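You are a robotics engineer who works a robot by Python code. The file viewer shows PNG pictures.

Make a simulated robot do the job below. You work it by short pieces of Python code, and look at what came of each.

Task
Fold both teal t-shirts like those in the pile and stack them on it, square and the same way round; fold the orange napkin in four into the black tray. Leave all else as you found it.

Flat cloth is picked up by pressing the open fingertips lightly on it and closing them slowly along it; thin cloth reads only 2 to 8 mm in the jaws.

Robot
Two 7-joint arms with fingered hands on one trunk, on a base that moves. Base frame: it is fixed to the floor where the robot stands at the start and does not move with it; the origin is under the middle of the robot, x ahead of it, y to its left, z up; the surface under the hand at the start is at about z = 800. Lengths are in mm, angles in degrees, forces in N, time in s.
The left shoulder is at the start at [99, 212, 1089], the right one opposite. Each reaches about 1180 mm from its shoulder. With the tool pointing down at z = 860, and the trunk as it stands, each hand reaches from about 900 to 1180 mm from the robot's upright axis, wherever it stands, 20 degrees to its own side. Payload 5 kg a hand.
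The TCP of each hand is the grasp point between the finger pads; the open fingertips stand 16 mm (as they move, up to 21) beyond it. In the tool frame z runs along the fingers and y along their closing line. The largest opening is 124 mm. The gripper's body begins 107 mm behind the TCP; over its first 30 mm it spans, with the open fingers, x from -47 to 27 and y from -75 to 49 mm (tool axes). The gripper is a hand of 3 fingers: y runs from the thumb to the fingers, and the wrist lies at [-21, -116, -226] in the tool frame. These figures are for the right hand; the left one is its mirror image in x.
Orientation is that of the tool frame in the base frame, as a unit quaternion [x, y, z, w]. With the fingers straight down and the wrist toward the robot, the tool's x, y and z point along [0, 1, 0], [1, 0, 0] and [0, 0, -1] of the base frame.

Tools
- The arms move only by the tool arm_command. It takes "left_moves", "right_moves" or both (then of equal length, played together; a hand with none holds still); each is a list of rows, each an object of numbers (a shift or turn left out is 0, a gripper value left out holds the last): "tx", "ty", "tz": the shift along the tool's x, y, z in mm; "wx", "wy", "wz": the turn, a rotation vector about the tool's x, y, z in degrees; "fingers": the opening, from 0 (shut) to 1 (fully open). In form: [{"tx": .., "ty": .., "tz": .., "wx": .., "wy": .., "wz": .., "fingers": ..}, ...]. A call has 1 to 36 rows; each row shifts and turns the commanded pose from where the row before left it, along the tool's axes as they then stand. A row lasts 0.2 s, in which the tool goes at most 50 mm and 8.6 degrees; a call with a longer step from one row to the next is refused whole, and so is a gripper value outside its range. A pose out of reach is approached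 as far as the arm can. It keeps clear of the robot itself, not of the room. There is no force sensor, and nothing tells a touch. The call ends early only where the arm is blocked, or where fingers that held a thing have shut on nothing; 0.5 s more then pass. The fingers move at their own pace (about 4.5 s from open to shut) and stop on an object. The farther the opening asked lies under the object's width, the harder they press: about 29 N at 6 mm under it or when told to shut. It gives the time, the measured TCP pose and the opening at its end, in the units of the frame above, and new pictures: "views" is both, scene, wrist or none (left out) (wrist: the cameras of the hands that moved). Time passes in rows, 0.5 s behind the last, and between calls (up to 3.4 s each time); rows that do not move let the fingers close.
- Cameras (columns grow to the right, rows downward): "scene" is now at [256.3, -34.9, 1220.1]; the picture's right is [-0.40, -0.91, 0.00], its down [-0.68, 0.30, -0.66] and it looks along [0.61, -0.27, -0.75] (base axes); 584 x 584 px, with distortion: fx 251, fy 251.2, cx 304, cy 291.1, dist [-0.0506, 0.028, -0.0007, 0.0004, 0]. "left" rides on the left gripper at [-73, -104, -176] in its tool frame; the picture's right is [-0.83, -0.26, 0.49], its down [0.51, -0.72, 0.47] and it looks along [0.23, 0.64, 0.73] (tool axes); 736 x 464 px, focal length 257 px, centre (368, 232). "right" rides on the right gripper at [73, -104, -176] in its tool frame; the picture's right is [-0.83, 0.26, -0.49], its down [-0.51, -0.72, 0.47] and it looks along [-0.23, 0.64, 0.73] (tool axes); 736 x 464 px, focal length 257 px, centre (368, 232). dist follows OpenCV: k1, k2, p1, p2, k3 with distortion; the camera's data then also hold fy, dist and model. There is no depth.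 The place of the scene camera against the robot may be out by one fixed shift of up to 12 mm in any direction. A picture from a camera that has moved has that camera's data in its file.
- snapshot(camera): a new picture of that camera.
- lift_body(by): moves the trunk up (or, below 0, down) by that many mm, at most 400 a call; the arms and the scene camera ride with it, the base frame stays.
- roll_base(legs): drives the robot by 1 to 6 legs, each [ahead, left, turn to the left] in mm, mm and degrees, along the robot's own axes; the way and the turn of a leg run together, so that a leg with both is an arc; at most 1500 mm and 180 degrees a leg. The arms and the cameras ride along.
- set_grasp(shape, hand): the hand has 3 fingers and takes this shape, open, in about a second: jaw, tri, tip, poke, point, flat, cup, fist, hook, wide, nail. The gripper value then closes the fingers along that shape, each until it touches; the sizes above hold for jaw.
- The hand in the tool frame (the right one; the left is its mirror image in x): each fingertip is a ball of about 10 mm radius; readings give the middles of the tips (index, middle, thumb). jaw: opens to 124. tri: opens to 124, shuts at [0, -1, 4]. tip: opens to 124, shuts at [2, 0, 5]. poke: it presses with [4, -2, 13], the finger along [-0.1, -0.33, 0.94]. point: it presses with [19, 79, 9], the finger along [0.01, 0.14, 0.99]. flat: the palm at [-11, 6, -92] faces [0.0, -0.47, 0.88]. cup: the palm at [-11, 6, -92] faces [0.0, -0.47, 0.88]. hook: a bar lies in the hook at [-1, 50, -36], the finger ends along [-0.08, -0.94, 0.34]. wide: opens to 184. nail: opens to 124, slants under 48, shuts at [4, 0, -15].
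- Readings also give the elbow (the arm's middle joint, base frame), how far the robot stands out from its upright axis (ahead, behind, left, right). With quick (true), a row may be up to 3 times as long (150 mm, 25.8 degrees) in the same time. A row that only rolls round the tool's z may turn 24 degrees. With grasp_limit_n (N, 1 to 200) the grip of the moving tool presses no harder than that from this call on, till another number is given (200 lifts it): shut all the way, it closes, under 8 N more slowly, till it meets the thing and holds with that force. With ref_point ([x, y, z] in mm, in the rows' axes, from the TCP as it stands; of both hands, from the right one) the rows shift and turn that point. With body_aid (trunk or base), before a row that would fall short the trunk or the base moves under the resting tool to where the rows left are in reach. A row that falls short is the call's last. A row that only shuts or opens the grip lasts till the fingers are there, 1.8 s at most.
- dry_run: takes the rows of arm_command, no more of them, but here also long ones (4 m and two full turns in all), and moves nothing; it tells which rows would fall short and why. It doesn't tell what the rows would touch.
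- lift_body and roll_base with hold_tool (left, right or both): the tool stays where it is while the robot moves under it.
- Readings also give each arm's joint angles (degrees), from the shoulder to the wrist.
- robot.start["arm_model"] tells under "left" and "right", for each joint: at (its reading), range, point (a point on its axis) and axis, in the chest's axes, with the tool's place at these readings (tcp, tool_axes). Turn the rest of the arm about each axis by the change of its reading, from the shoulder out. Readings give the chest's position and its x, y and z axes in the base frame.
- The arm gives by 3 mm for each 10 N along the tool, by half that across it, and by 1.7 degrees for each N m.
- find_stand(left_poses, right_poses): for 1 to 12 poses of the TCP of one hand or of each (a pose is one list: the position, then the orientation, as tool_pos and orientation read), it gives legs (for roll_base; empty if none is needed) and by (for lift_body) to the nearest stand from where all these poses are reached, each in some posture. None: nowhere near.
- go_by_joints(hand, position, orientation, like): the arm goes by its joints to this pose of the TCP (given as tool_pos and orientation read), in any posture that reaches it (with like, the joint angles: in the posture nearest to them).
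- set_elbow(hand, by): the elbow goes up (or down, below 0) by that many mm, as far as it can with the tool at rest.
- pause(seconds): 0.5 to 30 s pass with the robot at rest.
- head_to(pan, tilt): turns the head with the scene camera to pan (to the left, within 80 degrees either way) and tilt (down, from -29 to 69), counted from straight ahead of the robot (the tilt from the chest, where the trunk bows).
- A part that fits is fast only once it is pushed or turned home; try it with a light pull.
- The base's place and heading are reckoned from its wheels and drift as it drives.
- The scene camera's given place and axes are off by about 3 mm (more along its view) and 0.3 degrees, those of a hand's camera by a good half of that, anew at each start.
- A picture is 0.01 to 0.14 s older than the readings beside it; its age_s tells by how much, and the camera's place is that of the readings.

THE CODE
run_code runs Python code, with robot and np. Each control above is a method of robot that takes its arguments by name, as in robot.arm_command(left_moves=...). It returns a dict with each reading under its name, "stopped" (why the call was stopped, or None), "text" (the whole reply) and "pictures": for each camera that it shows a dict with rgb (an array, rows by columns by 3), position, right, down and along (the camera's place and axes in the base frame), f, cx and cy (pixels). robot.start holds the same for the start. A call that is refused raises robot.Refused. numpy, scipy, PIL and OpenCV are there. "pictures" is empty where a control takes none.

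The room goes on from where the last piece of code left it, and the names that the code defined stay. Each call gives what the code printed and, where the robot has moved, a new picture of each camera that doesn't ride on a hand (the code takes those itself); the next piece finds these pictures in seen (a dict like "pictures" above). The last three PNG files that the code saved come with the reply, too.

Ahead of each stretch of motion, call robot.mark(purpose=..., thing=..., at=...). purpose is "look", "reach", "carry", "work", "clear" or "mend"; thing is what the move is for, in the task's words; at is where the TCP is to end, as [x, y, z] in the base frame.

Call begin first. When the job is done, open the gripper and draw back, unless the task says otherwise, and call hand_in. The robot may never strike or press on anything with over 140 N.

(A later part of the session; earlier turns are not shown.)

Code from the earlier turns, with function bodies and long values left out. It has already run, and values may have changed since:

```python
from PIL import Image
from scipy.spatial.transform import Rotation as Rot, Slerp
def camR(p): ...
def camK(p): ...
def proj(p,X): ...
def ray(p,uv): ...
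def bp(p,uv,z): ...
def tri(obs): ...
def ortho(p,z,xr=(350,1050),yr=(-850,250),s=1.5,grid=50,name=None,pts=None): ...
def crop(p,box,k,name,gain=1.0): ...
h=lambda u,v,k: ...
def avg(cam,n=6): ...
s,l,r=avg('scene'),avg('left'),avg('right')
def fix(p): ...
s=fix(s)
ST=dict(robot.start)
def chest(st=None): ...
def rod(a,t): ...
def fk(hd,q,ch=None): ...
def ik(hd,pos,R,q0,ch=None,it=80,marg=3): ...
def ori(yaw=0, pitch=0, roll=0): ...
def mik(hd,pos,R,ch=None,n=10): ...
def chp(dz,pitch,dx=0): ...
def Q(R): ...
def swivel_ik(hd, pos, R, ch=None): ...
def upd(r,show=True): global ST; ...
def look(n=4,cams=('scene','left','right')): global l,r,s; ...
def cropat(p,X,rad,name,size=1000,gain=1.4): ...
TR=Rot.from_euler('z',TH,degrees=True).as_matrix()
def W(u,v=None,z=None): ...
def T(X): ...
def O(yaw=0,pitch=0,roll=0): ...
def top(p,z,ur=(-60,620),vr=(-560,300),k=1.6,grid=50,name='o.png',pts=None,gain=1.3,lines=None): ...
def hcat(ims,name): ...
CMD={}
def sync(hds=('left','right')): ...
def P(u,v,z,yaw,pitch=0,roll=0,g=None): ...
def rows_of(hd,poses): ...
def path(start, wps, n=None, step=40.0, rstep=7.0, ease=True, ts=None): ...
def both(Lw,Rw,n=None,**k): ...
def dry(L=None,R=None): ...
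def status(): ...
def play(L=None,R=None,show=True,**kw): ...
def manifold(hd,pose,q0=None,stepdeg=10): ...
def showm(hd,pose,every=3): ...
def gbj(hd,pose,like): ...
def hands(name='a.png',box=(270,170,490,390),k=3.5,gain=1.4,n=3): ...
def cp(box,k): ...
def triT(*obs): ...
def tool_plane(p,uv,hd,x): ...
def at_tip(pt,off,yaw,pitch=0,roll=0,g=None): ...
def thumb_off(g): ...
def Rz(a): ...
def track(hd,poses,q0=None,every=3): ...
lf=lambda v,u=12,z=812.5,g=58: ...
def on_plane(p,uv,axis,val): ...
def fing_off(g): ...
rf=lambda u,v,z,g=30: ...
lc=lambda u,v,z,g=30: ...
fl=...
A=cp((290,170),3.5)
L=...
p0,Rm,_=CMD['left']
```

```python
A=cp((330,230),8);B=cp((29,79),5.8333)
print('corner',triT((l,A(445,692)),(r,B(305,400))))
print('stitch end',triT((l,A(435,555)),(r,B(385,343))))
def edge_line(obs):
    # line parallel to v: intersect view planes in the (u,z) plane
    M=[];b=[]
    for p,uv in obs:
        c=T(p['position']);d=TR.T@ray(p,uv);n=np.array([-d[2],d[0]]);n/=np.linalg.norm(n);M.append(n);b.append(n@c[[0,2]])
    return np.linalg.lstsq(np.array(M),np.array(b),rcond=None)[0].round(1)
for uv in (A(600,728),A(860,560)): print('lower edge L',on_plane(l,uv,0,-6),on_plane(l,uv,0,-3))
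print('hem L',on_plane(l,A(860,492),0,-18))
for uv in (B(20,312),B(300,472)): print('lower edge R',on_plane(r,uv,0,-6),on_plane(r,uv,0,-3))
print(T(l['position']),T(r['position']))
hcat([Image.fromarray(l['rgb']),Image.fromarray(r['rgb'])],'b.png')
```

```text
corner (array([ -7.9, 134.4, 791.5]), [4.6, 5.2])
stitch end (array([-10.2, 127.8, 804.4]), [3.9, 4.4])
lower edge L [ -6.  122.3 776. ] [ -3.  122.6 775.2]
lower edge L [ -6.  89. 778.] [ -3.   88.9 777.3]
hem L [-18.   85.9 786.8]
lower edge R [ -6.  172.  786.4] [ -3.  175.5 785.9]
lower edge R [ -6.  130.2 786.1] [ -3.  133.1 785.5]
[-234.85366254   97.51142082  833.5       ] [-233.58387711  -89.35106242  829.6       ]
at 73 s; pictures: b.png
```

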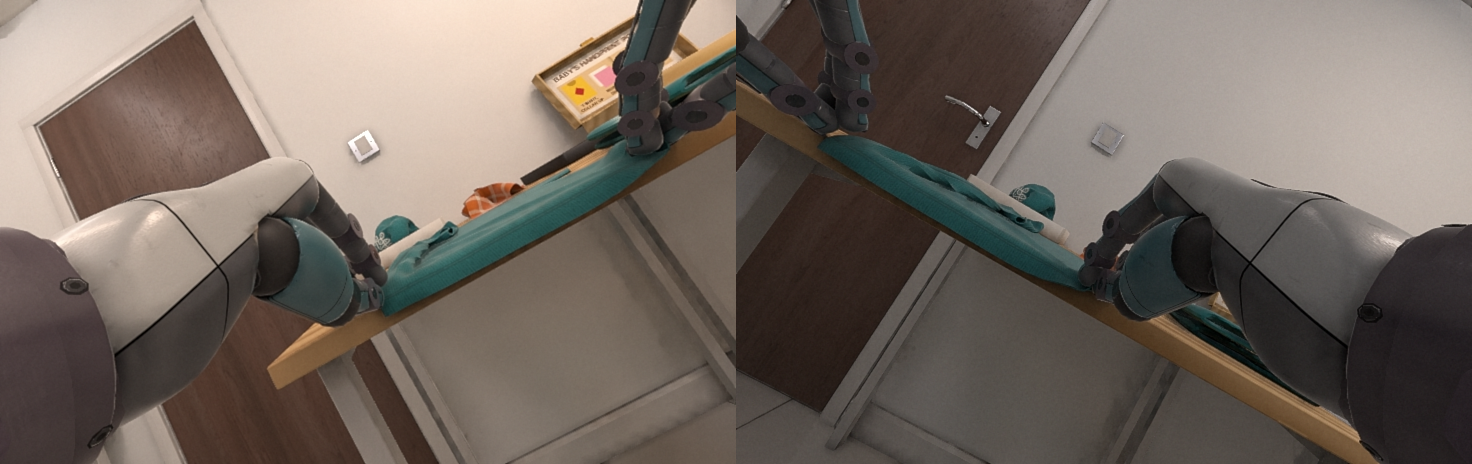

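```python
def tipsT(hd):
    o=np.array(ST[hd+'_tool_pos']);Rm=Rot.from_quat(ST[hd+'_orientation']).as_matrix()
    return T(np.array(ST[hd+'_fingertips'])@Rm.T+o)
tp=tipsT('left');print(tp.round(1))
print(on_plane(r,B(358,255),1,tp[2][1]),on_plane(r,B(505,238),1,tp[0][1]))
crop(l,(255,335,315,395),12,'a.png',1.4)
for uv in ((268.3,365),(276.5,389)): print(on_plane(l,uv,1,255))
```

```text
[[-16.  123.6 820.4]
 [-12.4 148.4 818.3]
 [-21.5 135.1 810.5]]
[-11.9 135.1 816.3] [ -9.1 123.6 828.3]
[  1.6 255.  798.9]
[ -3.1 255.  777.5]
at 73 s; pictures: a.png
```

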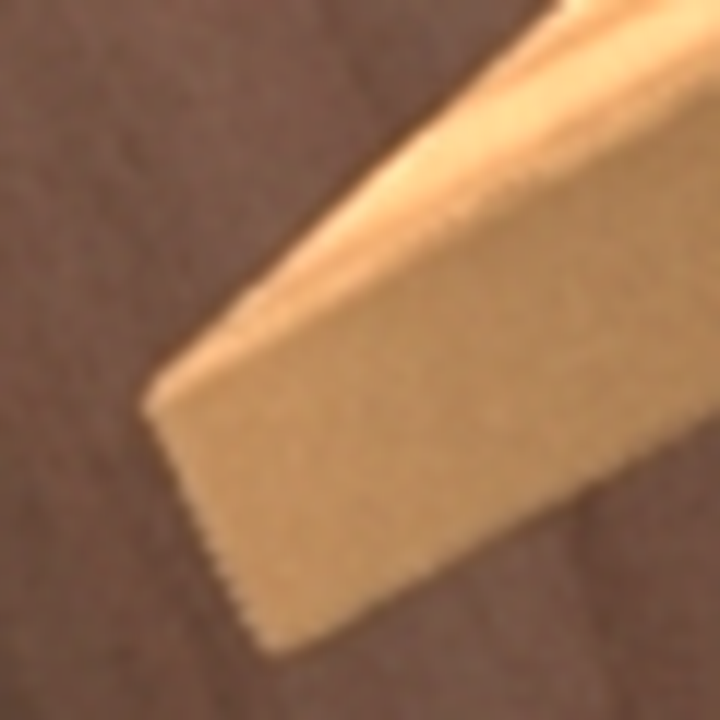

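```python
robot.mark(purpose='mend',thing='take the left hem corner of the teal t-shirt from below',at=W(-12,128,808).round().tolist())
lt=lambda u,v,z,g: at_tip([u,v,z],[0,-max(g/2+10,11)-(1 if g>6 else 0),4.5],-10,55,g=g)
p0,Rm,_=CMD['left']
L=[(p0+np.array([-3,-2,3]),Rm,48)]*2+[(p0+np.array([-5,-6,0]),Rm,48)]*3+[(p0+np.array([-5,-9,-8]),Rm,48)]*2
L+=[lc(5,120,828,48),lc(7,120,818,48),lc(7,120,811,48),lc(7,120,807,48),lc(3,122,806.5,48),lc(-2,124,806.5,48),lc(-7,126,806.5,48),lc(-5,126,813,48)]
L+=[lt(-30,126,760,48),lt(-20,125,760,48),lt(-14,124,762,48)]
play(L)
look(2,('left','right'))
crop(l,(310,220,450,360),6,'a.png',1.8)
cropat(r,W(-15,125,795),70,'b.png',gain=2.2,size=700)
```

```text
t 77.0
  left [  2.6 120.2 793.4] err [ 0.5 -1.   0.1] [ 0.1 -0.  -0.2] gap 45.5 tips [[-8.0, 33.6, 4.8], [14.5, 33.1, 5.2], [0.2, -35.1, 3.8]] q [1.0, 5.0, -7.0, 126.0, 12.0, -8.0, -10.0] elb [-678.  251.  790.]
  right [ -20.  -124.6  813.3] err [ 0.  -0.   0.5] [0.1 0.1 0.1] gap 0.0 tips [[15.2, 3.1, 3.9], [-14.4, 11.4, 5.8], [-0.2, 0.8, 1.1]] q [18.0, 46.0, -42.0, 131.0, -68.0, -45.0, 93.0] elb [-528. -543.  887.]
b.png (11, 79, 151, 219) 5.0
at 77 s; pictures: scene, a.png, b.png
```

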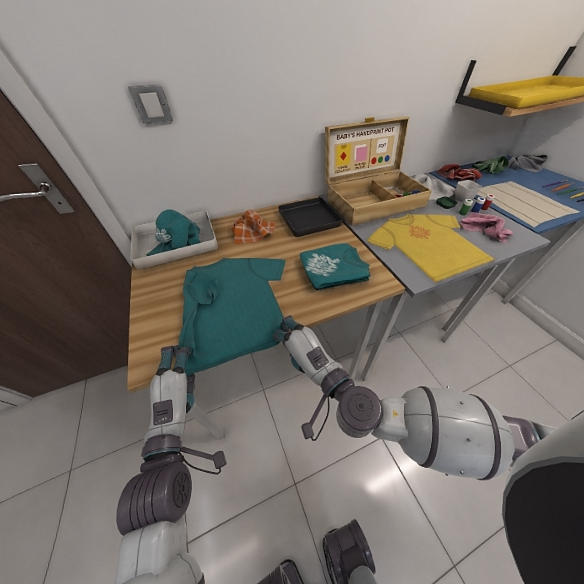

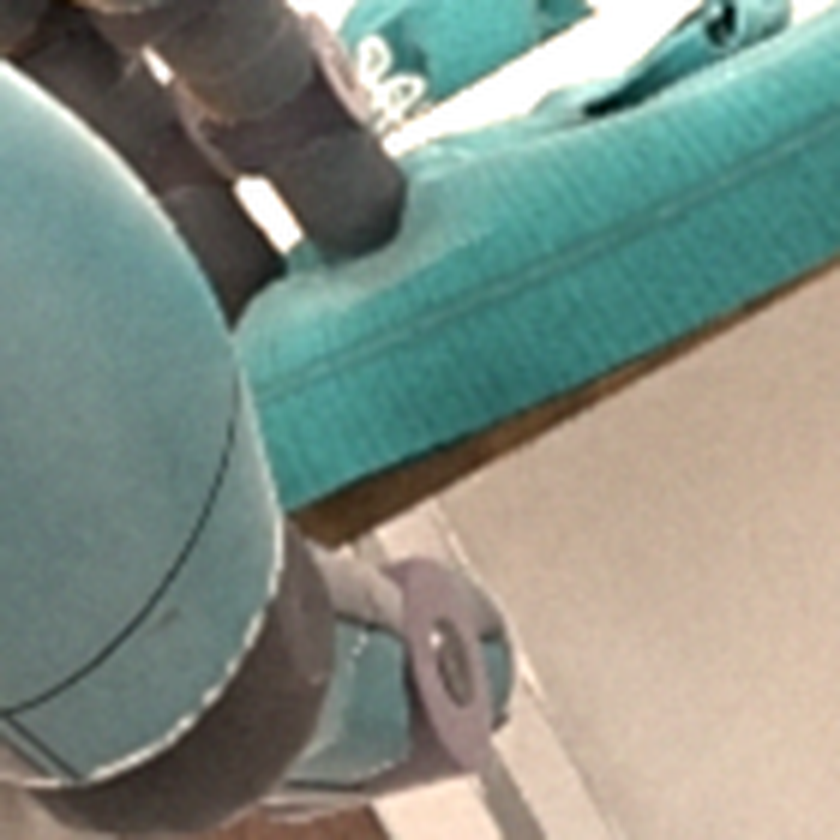

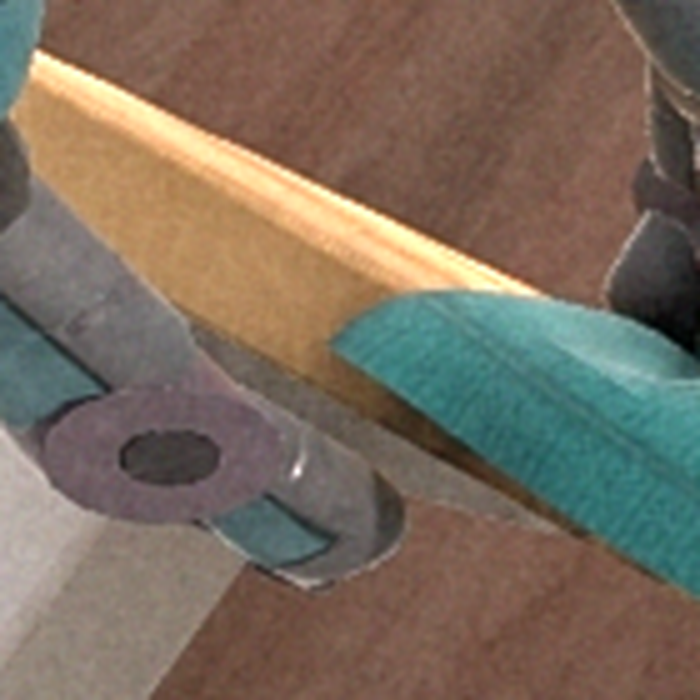

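```python
L=[lt(-13,125,766,48),lt(-13,126,772,48),lt(-13.5,126,778,48),lt(-14,126,784,48),lt(-14,126,790,48)]
play(L)
look(2,('left','right'))
crop(l,(310,220,450,360),6,'a.png',1.8)
crop(r,(11,79,151,219),5,'b.png',2.2)
```

```text
t 78.5
  left [8.00e-01 1.22e+02 8.21e+02] err [-1.4 -1.1 -0.3] [ 0.1  0.1 -0.1] gap 48.5 tips [[-8.0, 33.6, 4.8], [14.5, 33.1, 5.2], [0.0, -37.0, 2.8]] q [2.0, 5.0, -6.0, 130.0, 12.0, -12.0, -10.0] elb [-677.  246.  789.]
  right [ -20.2 -124.5  813.3] err [-0.2  0.1  0.5] [0.1 0.1 0.1] gap 0.0 tips [[15.2, 3.1, 3.9], [-14.4, 11.4, 5.8], [-0.2, 0.8, 1.1]] q [18.0, 46.0, -42.0, 131.0, -68.0, -45.0, 93.0] elb [-528. -543.  887.]
at 79 s; pictures: scene, a.png, b.png
```

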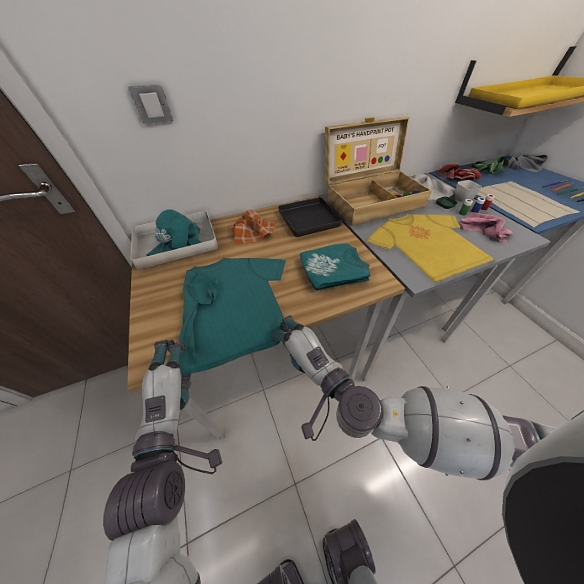

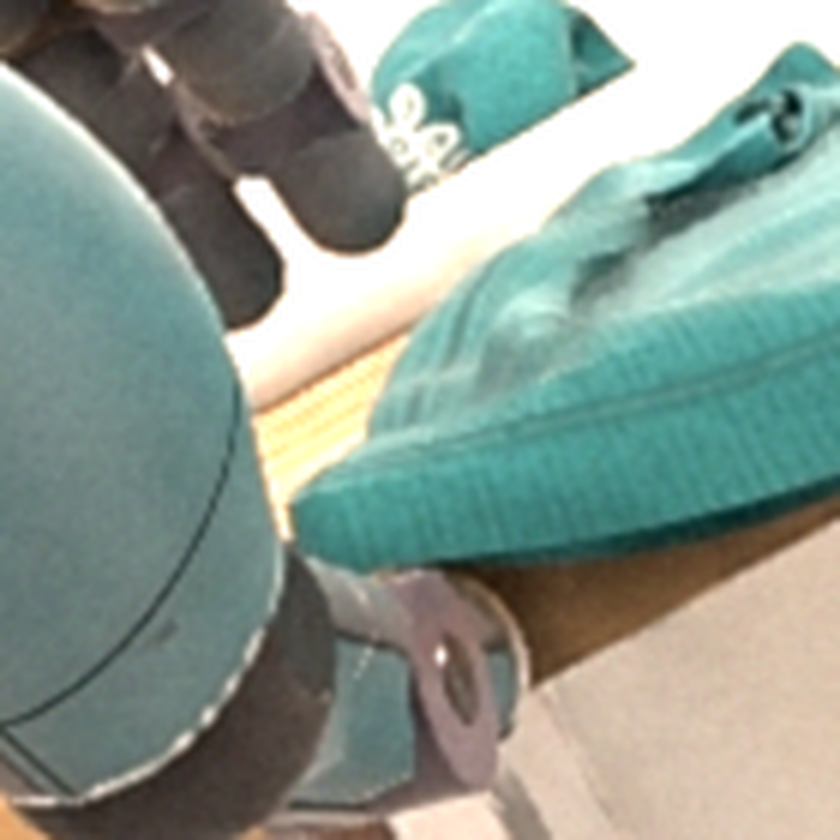

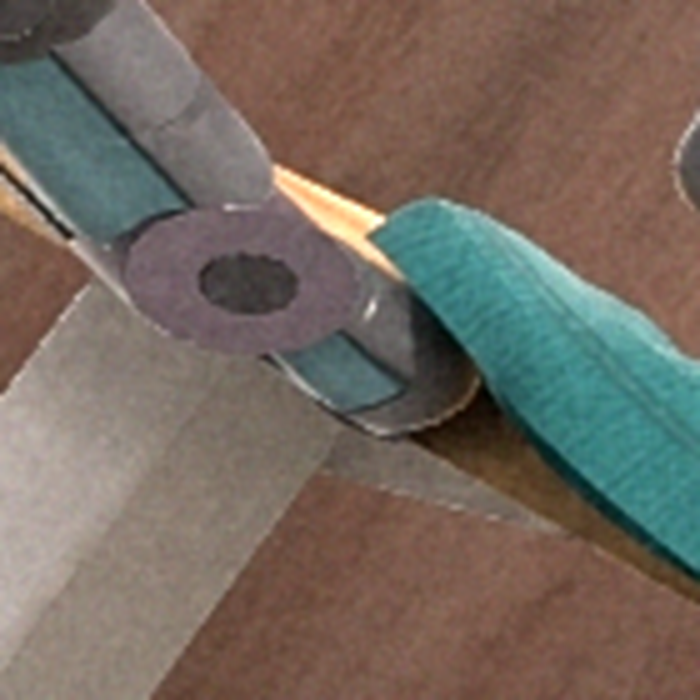

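```python
L=[lt(-15.5,126,z,g) for z,g in ((792,43),(793,38),(794,33),(795,28),(795,23),(796,18),(796,13),(797,8),(797,0),(797,0),(797,0))]
L+=[lt(-16,127,801,0),lt(-16,128,806,0)]
play(L)
look(2,('left','right'))
crop(l,(310,220,450,360),6,'a.png',1.8)
crop(r,(11,59,151,199),5,'b.png',2.2)
```

```text
t 81.6
  left [-13.5 126.5 818.2] err [-0.1 -1.   0.6] [ 0.2 -0.1 -0.1] gap 0.0 tips [[-9.0, 6.2, 4.2], [16.2, 1.9, 4.2], [0.4, -12.2, 3.1]] q [-1.0, 6.0, -6.0, 131.0, 12.0, -10.0, -10.0] elb [-692.  254.  797.]
  right [ -20.  -124.6  813.2] err [ 0.  -0.   0.4] [0.1 0.1 0.1] gap 0.0 tips [[15.2, 3.1, 3.9], [-14.4, 11.4, 5.8], [-0.2, 0.8, 1.1]] q [18.0, 46.0, -42.0, 131.0, -68.0, -45.0, 93.0] elb [-528. -543.  887.]
at 82 s; pictures: scene, a.png, b.png
```

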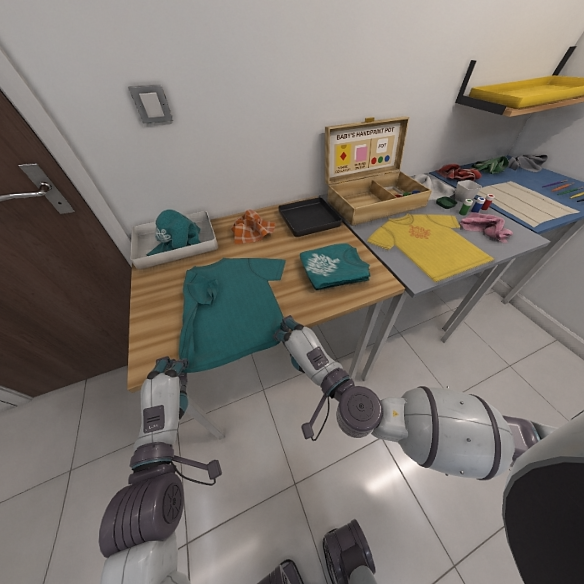

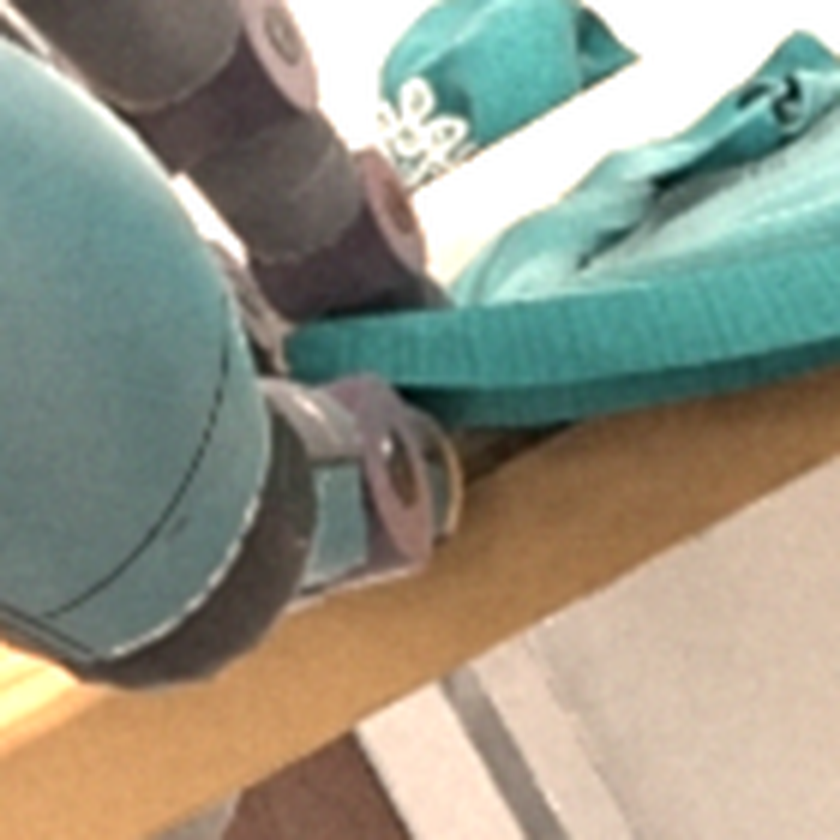

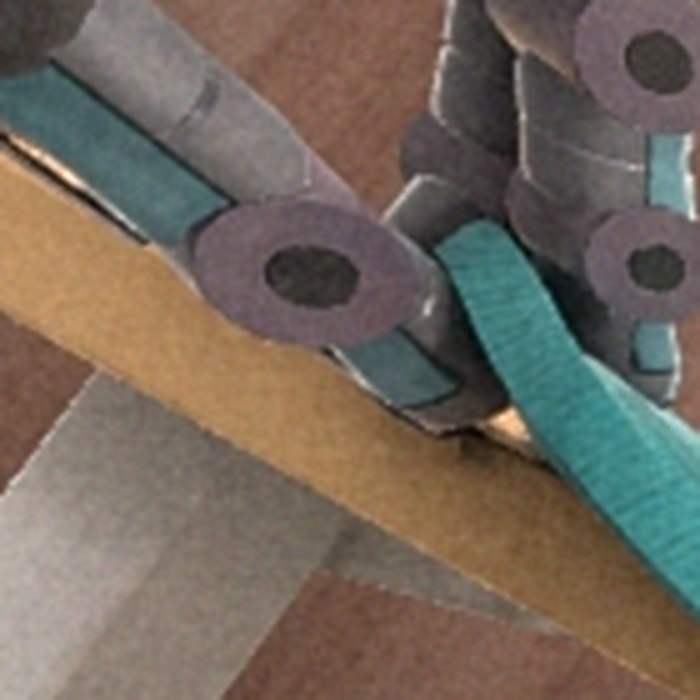

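```python
robot.mark(purpose='work',thing='fold the left hem corner of the teal t-shirt in',at=W(-16,36,826).round().tolist())
p0,Rm,_=CMD['left'];n=22;L=[]
for i in range(1,n+1):
    x=i/n;a=np.pi*x
    L.append((np.array([p0[0]-3*x,(p0[1]+36)/2+(p0[1]-36)/2*np.cos(a),p0[2]+(826-p0[2])*x+32*np.sin(a)]),Rm@Rz(170*x),0))
dry(L)
play(L)
look(2)
hcat([top(p,803,(-60,440),(-260,220),1.7,50,None,gain=g) for p,g in ((s,1.5),(l,1.4))],'a.png')
hcat([Image.fromarray(l['rgb']),Image.fromarray(np.clip(r['rgb']*1.5,0,255).astype(np.uint8))],'b.png')
```

```text
left_moves 22 max 6.6 7.7
every row is in reach
left fingertips at the last pose, as now bent (base frame): [[395.0, -92.0, 817.0], [394.0, -116.0, 826.0], [402.0, -100.0, 833.0]]
t 86.8
  left [-16.8  35.1 826.5] err [-0.4 -0.9  0.5] [ 0. -0. -0.] gap 0.0 tips [[-9.8, 6.8, 5.1], [15.7, -0.2, 3.9], [0.7, -9.9, 3.4]] q [85.0, 40.0, -83.0, 133.0, 45.0, -86.0, -94.0] elb [-170.  495. 1026.]
  right [ -20.  -124.6  813.1] err [ 0.  -0.   0.3] [0.1 0.1 0.1] gap 0.0 tips [[15.2, 3.1, 3.9], [-14.4, 11.4, 5.8], [-0.2, 0.8, 1.1]] q [18.0, 46.0, -42.0, 131.0, -68.0, -45.0, 93.0] elb [-528. -543.  886.]
at 87 s; pictures: scene, a.png, b.png
```

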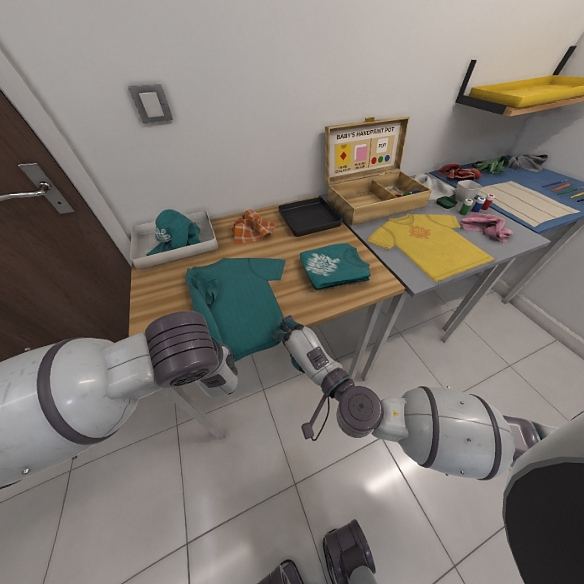

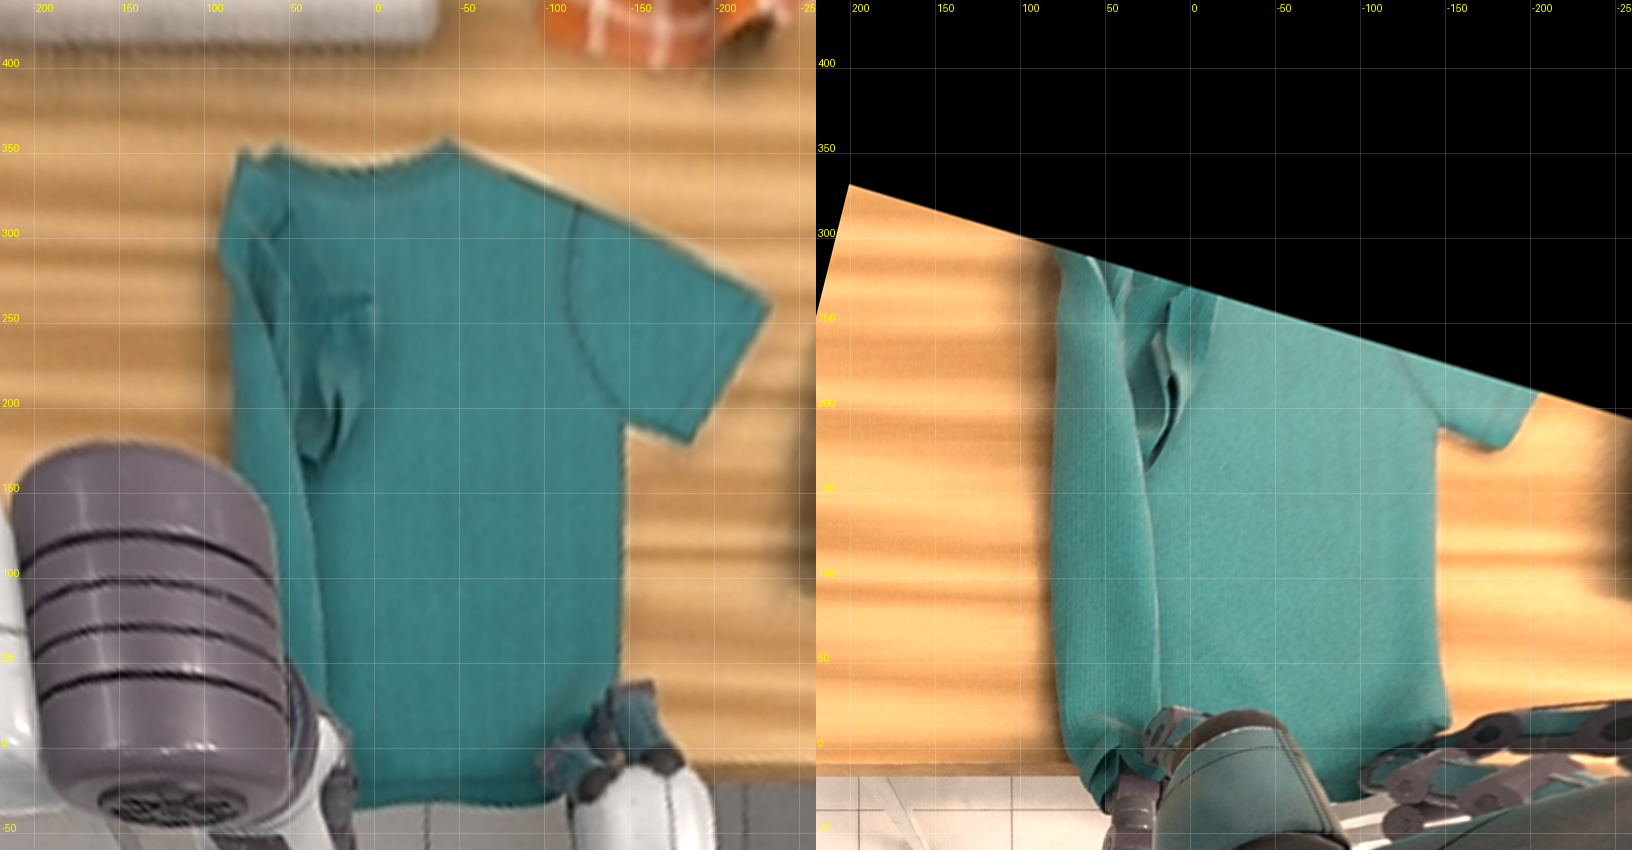

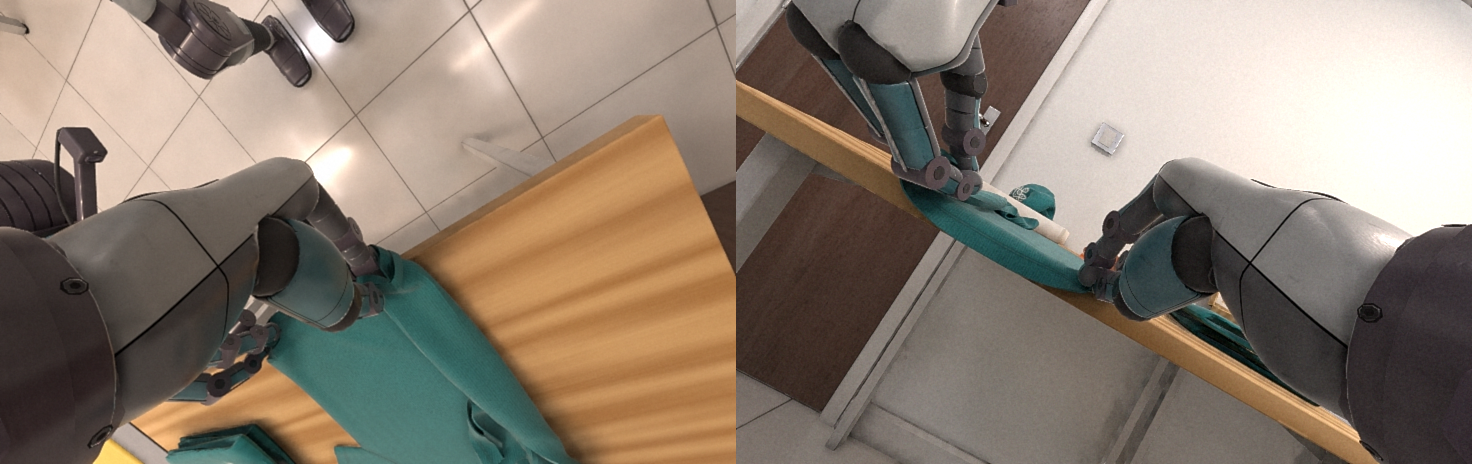

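```python
robot.mark(purpose='clear',thing='left hem corner of the teal t-shirt',at=W(-60,38,835).round().tolist())
p0,Rm,_=CMD['left'];f0=p0+Rm@np.array([0,5,4.5])
pf=lambda d,g:(f0+np.array(d)-Rm@np.array([0,max(g/2+10,5) if g>0 else 5,4.5]),Rm,g)
L=[pf([3,0,-1],0),pf([4,0,-1],10),pf([4,0,-1],16),pf([4,0,-1],22),pf([3,0,-1],26),pf([-4,0,-2],26),pf([-16,0,-3],26),pf([-32,0,-1],26),pf([-45,0,8],26)]
play(L)
robot.mark(purpose='mend',thing='rucked left sleeve of the teal t-shirt',at=W(225,20,875).round().tolist())
L=path(CMD['left'],[P(20,45,885,-150,-35,g=30),P(150,35,895,-110,-10,g=30),P(222,20,878,-90,0,g=30)])
dry(L);play(L)
look(3)
hcat([top(p,808,(-60,440),(-260,220),1.7,50,None,gain=g) for p,g in ((s,1.5),(l,1.4))],'a.png')
hcat([Image.fromarray(l['rgb']),Image.fromarray(np.clip(r['rgb']*1.5,0,255).astype(np.uint8))],'b.png')
```

```text
t 89.4
  left [-52.2  36.2 848.8] err [-1.3 -1.1  0.3] [ 0.2 -0.1 -0.1] gap 24.9 tips [[-9.0, 22.1, 5.4], [16.1, 22.9, 5.2], [0.0, -24.2, 4.2]] q [85.0, 41.0, -83.0, 138.0, 45.0, -90.0, -90.0] elb [-171.  496. 1027.]
  right [ -20.1 -124.7  813.2] err [-0.1 -0.1  0.4] [0.1 0.1 0.1] gap 0.0 tips [[15.2, 3.1, 3.9], [-14.4, 11.4, 5.8], [-0.2, 0.8, 1.1]] q [18.0, 46.0, -42.0, 131.0, -68.0, -45.0, 93.0] elb [-528. -543.  886.]
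left_moves 19 max 21.1 6.1
every row is in reach
left fingertips at the last pose, as now bent (base frame): [[620.0, -156.0, 874.0], [645.0, -159.0, 874.0], [632.0, -111.0, 875.0]]
t 93.9
  left [221.1  19.8 878.9] err [-0.9 -0.2  0.9] [ 0.2 -0.2 -0. ] gap 28.8 tips [[-9.4, 23.5, 4.0], [15.3, 25.4, 5.0], [-0.2, -26.1, 4.8]] q [86.0, 26.0, -53.0, 79.0, 85.0, -79.0, -49.0] elb [-109.  392. 1018.]
  right [ -20.  -124.6  813.3] err [ 0.  -0.   0.5] [0.1 0.1 0.1] gap 0.0 tips [[15.2, 3.1, 3.9], [-14.4, 11.4, 5.8], [-0.2, 0.8, 1.1]] q [18.0, 46.0, -42.0, 131.0, -68.0, -45.0, 93.0] elb [-528. -542.  887.]
at 94 s; pictures: scene, a.png, b.png
```

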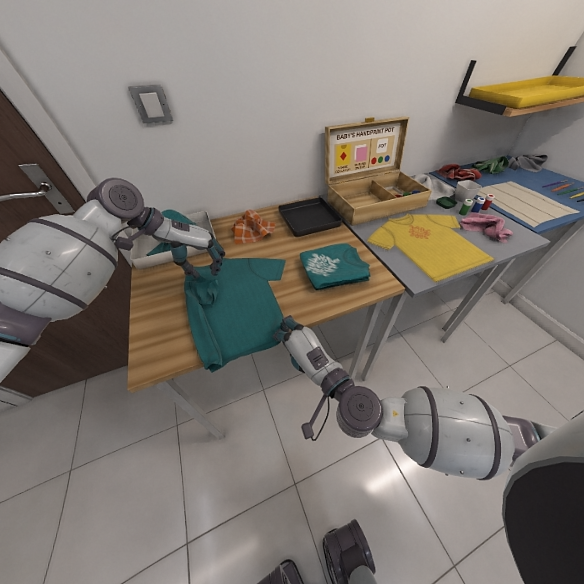

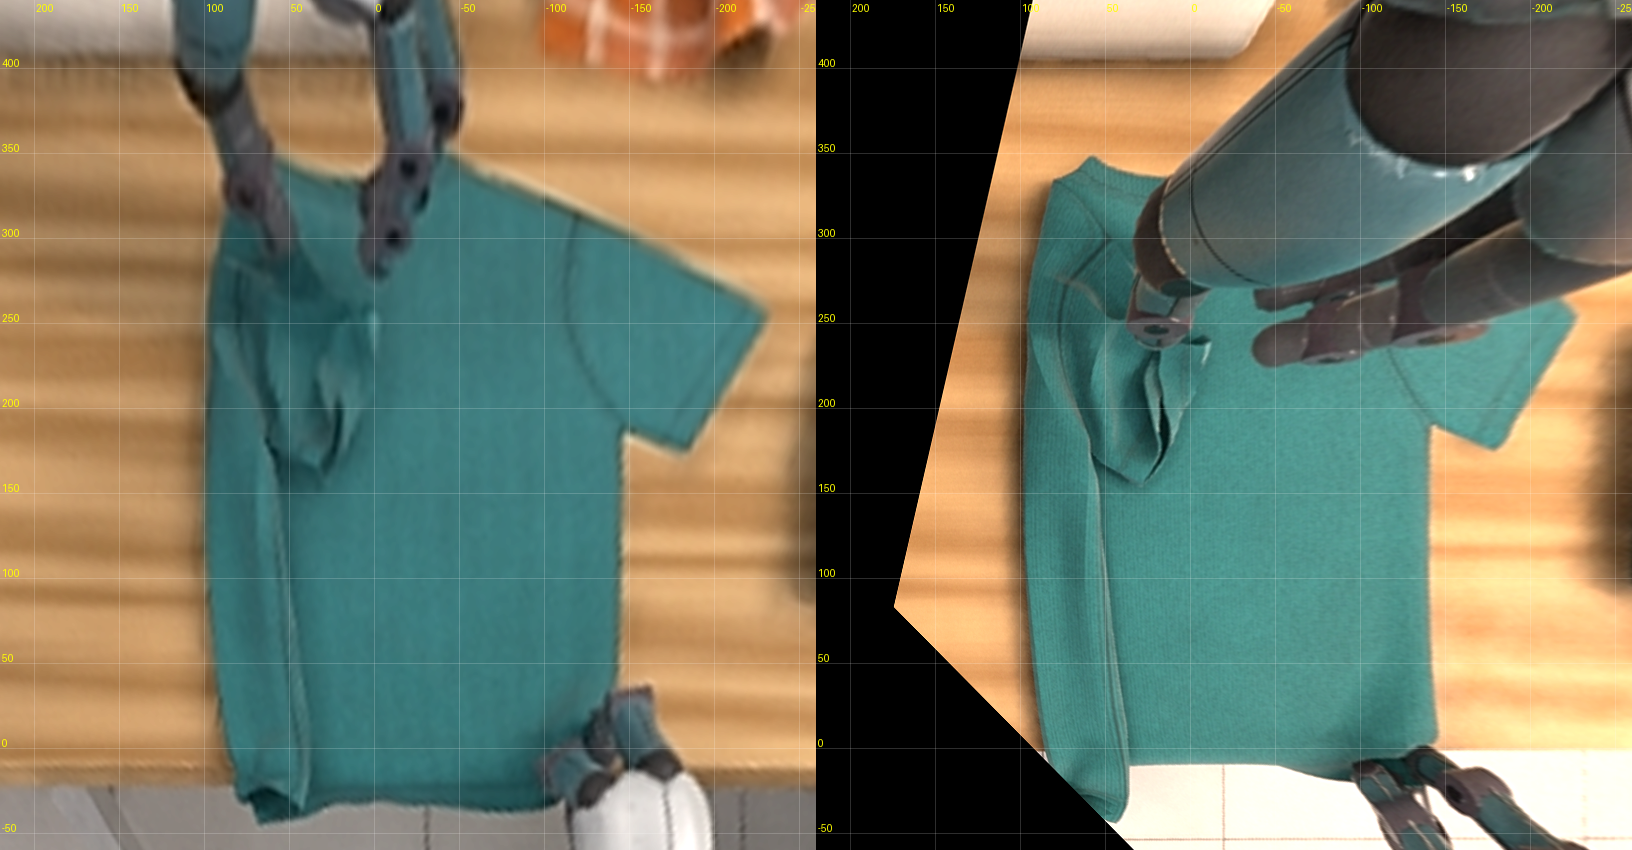

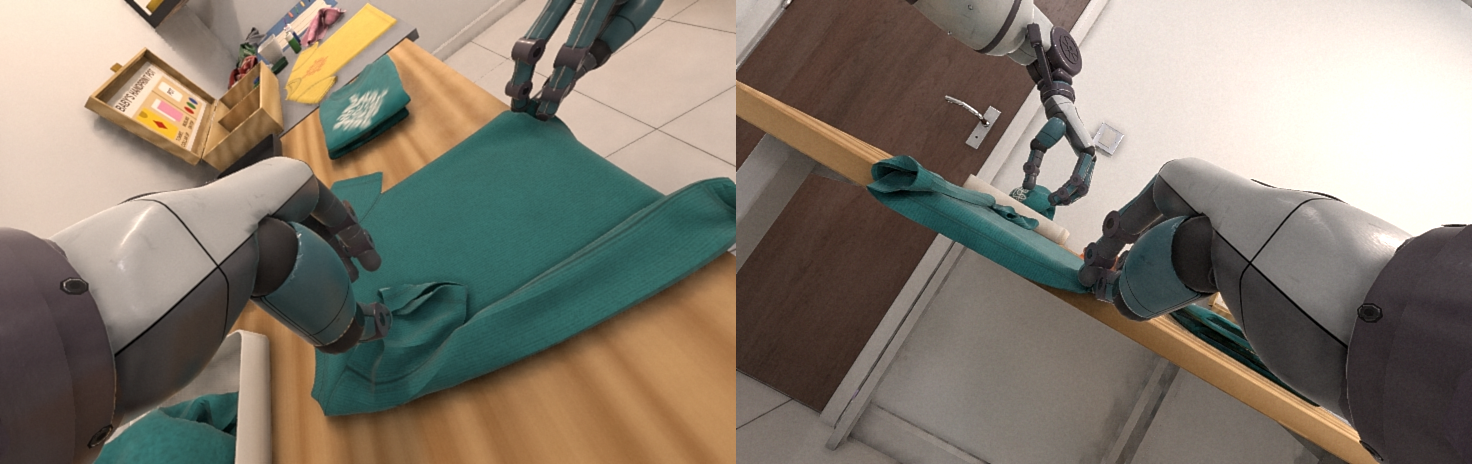

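```python
look(6)
b1=cropat(l,W(205,20,815),65,'a.png',gain=1.7,size=900)
b2=cropat(r,W(205,30,815),65,'b.png',gain=2.3,size=900)
b3=cropat(s,W(205,30,815),70,'c.png',gain=2.3,size=700)
```

```text
a.png (339, 225, 487, 373) 6.081081081081081
b.png (230, 175, 318, 263) 10.227272727272727
c.png (182, 266, 234, 318) 13.461538461538462
at 94 s; pictures: a.png, b.png, c.png
```

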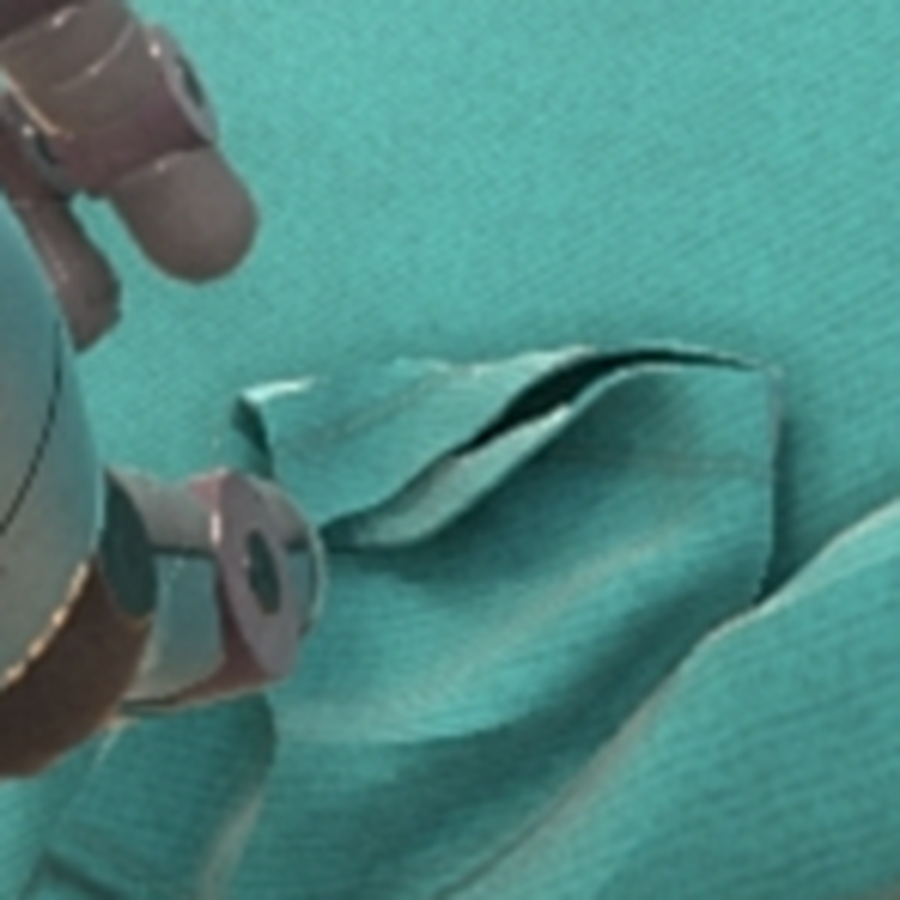

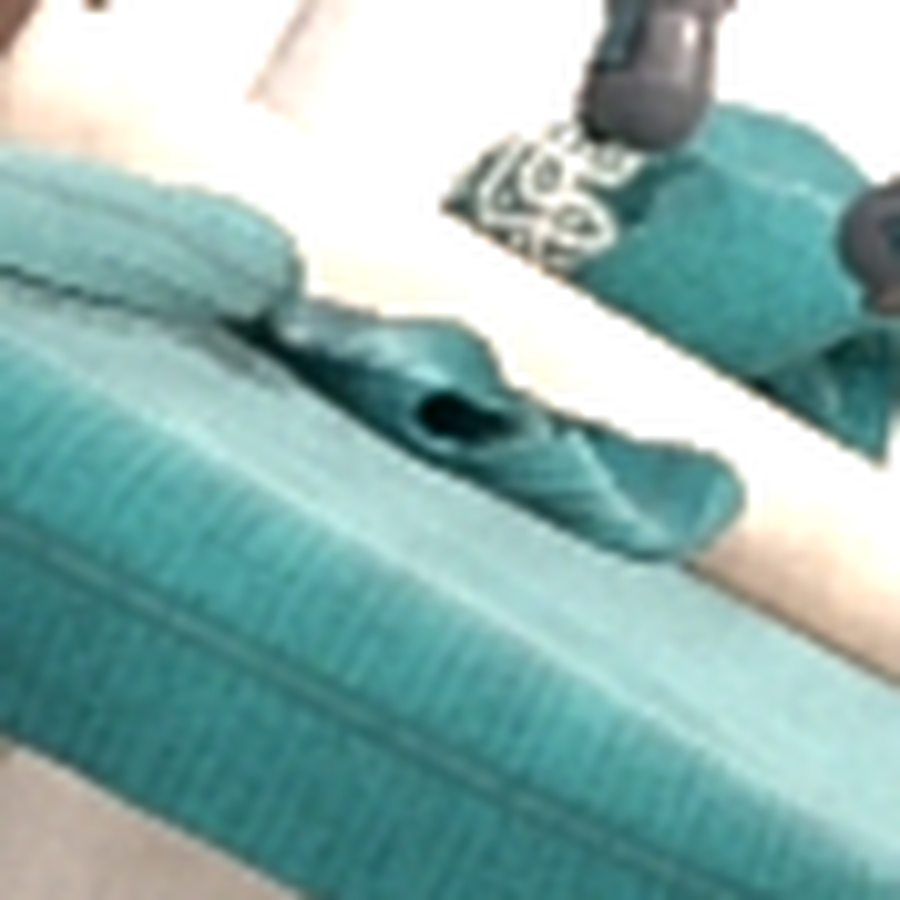

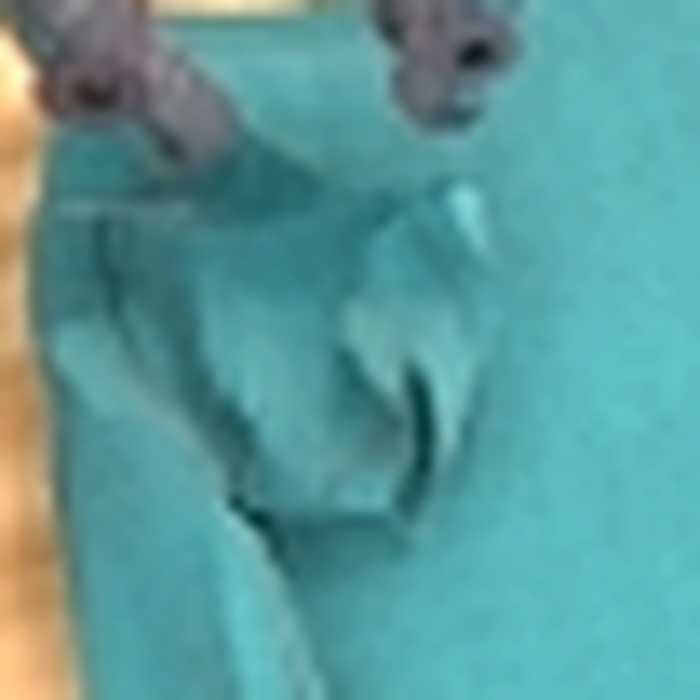

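```python
robot.mark(purpose='mend',thing='draw the left sleeve of the teal t-shirt flat',at=W(222,-42,826).round().tolist())
L=[P(216,14,862,-90,g=38),P(214,9,842,-90,g=38),P(213,8,827,-90,g=38),P(213,8,821.5,-90,g=38),P(213,8,820.5,-90,g=38)]
L+=[P(213,8+(38-max(g,2))*0.28,820.5,-90,g=g) for g in (33,28,23,18,13,8,3,0,0)]
L+=[P(213,17,825,-90,-2,g=0),P(214,12,831,-90,-6,g=0)]
play(L)
hands('b.png',box=(290,170,510,390))
```

```text
t 98.5
  left [213.8  11.2 831.8] err [-0.2 -0.8  0.8] [-0.  -0.2 -0. ] gap 0.0 tips [[-9.0, 3.3, 5.3], [15.8, 0.6, 4.0], [0.1, -13.5, 4.0]] q [85.0, 24.0, -57.0, 78.0, 80.0, -79.0, -48.0] elb [-107.  378. 1010.]
  right [ -20.  -124.4  813.1] err [0.  0.2 0.3] [0.1 0.1 0.1] gap 0.0 tips [[15.2, 3.1, 3.9], [-14.4, 11.4, 5.8], [-0.2, 0.8, 1.1]] q [18.0, 46.0, -42.0, 131.0, -68.0, -45.0, 93.0] elb [-528. -542.  887.]
at 99 s; pictures: scene, b.png
```

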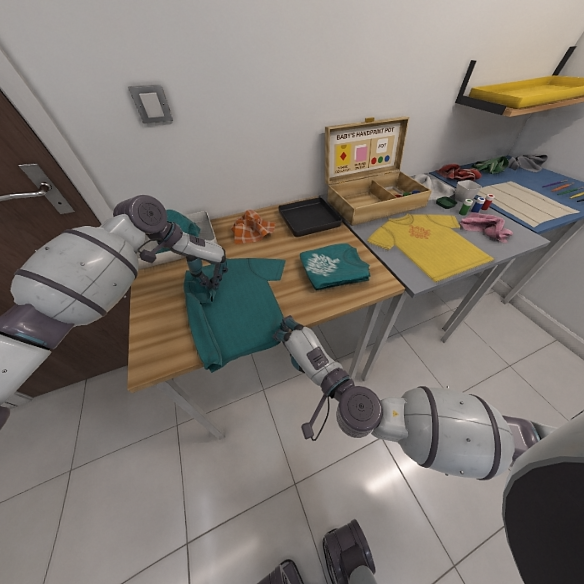

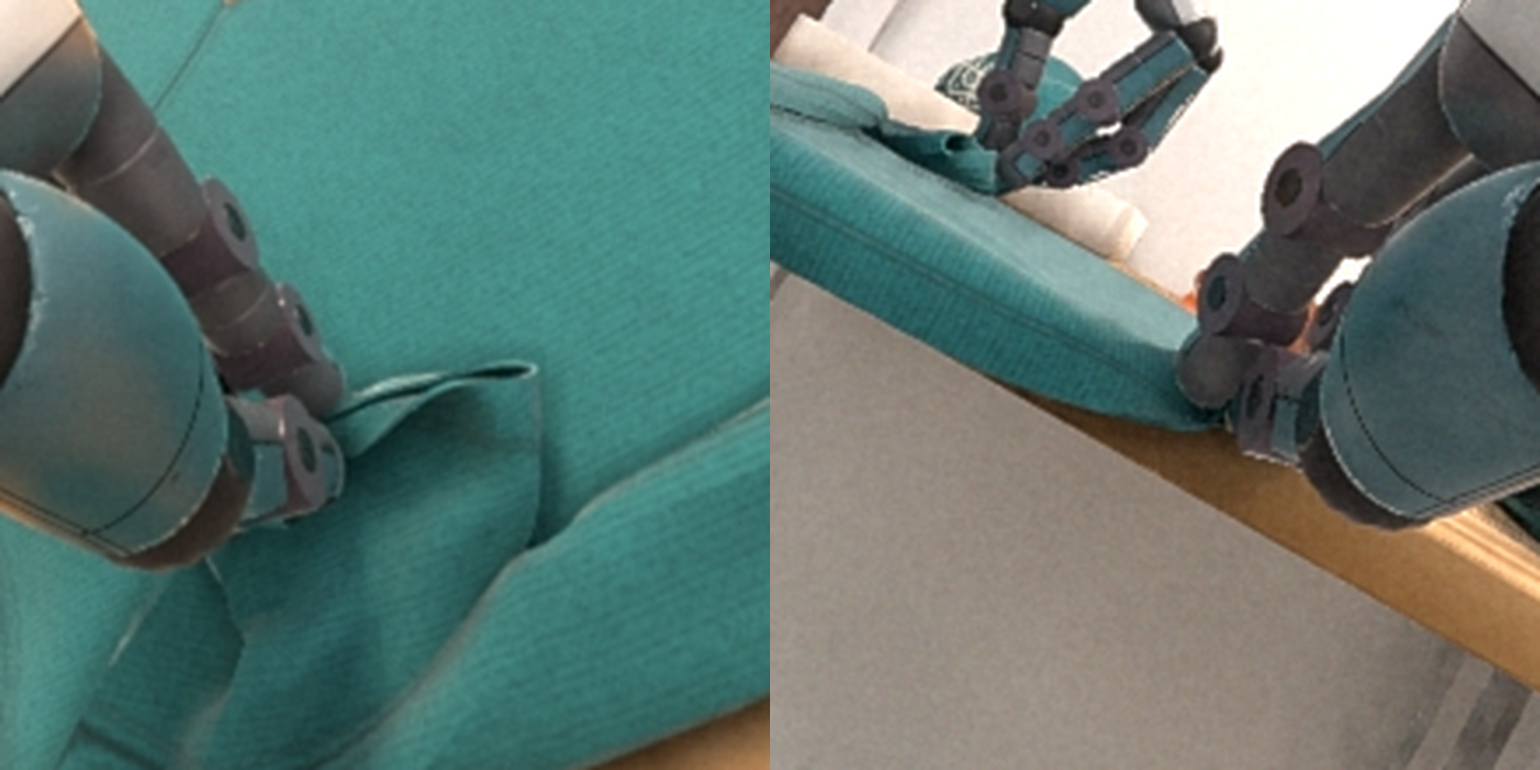

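```python
L=path(CMD['left'],[P(220,-20,840,-90,-24,g=0),P(226,-50,826,-90,-42,g=0)],n=8)
play(L)
look(3)
hcat([top(p,808,(-60,440),(-260,220),1.7,50,None,gain=g) for p,g in ((s,1.5),(l,1.4))],'a.png')
```

```text
t 101.0
  left [225.3 -50.6 827.9] err [-0.7 -0.6  1.9] [-0. -0.  0.] gap 0.0 tips [[-8.9, 3.7, 4.8], [15.8, 0.6, 4.0], [0.1, -13.5, 4.0]] q [97.0, 5.0, -75.0, 61.0, 63.0, -96.0, -37.0] elb [ -45.  218. 1076.]
  right [ -20.  -124.4  813.3] err [0.  0.2 0.5] [0.1 0.1 0.1] gap 0.0 tips [[15.2, 3.1, 3.9], [-14.4, 11.4, 5.8], [-0.2, 0.8, 1.1]] q [18.0, 46.0, -42.0, 131.0, -68.0, -45.0, 93.0] elb [-528. -542.  887.]
at 101 s; pictures: scene, a.png
```

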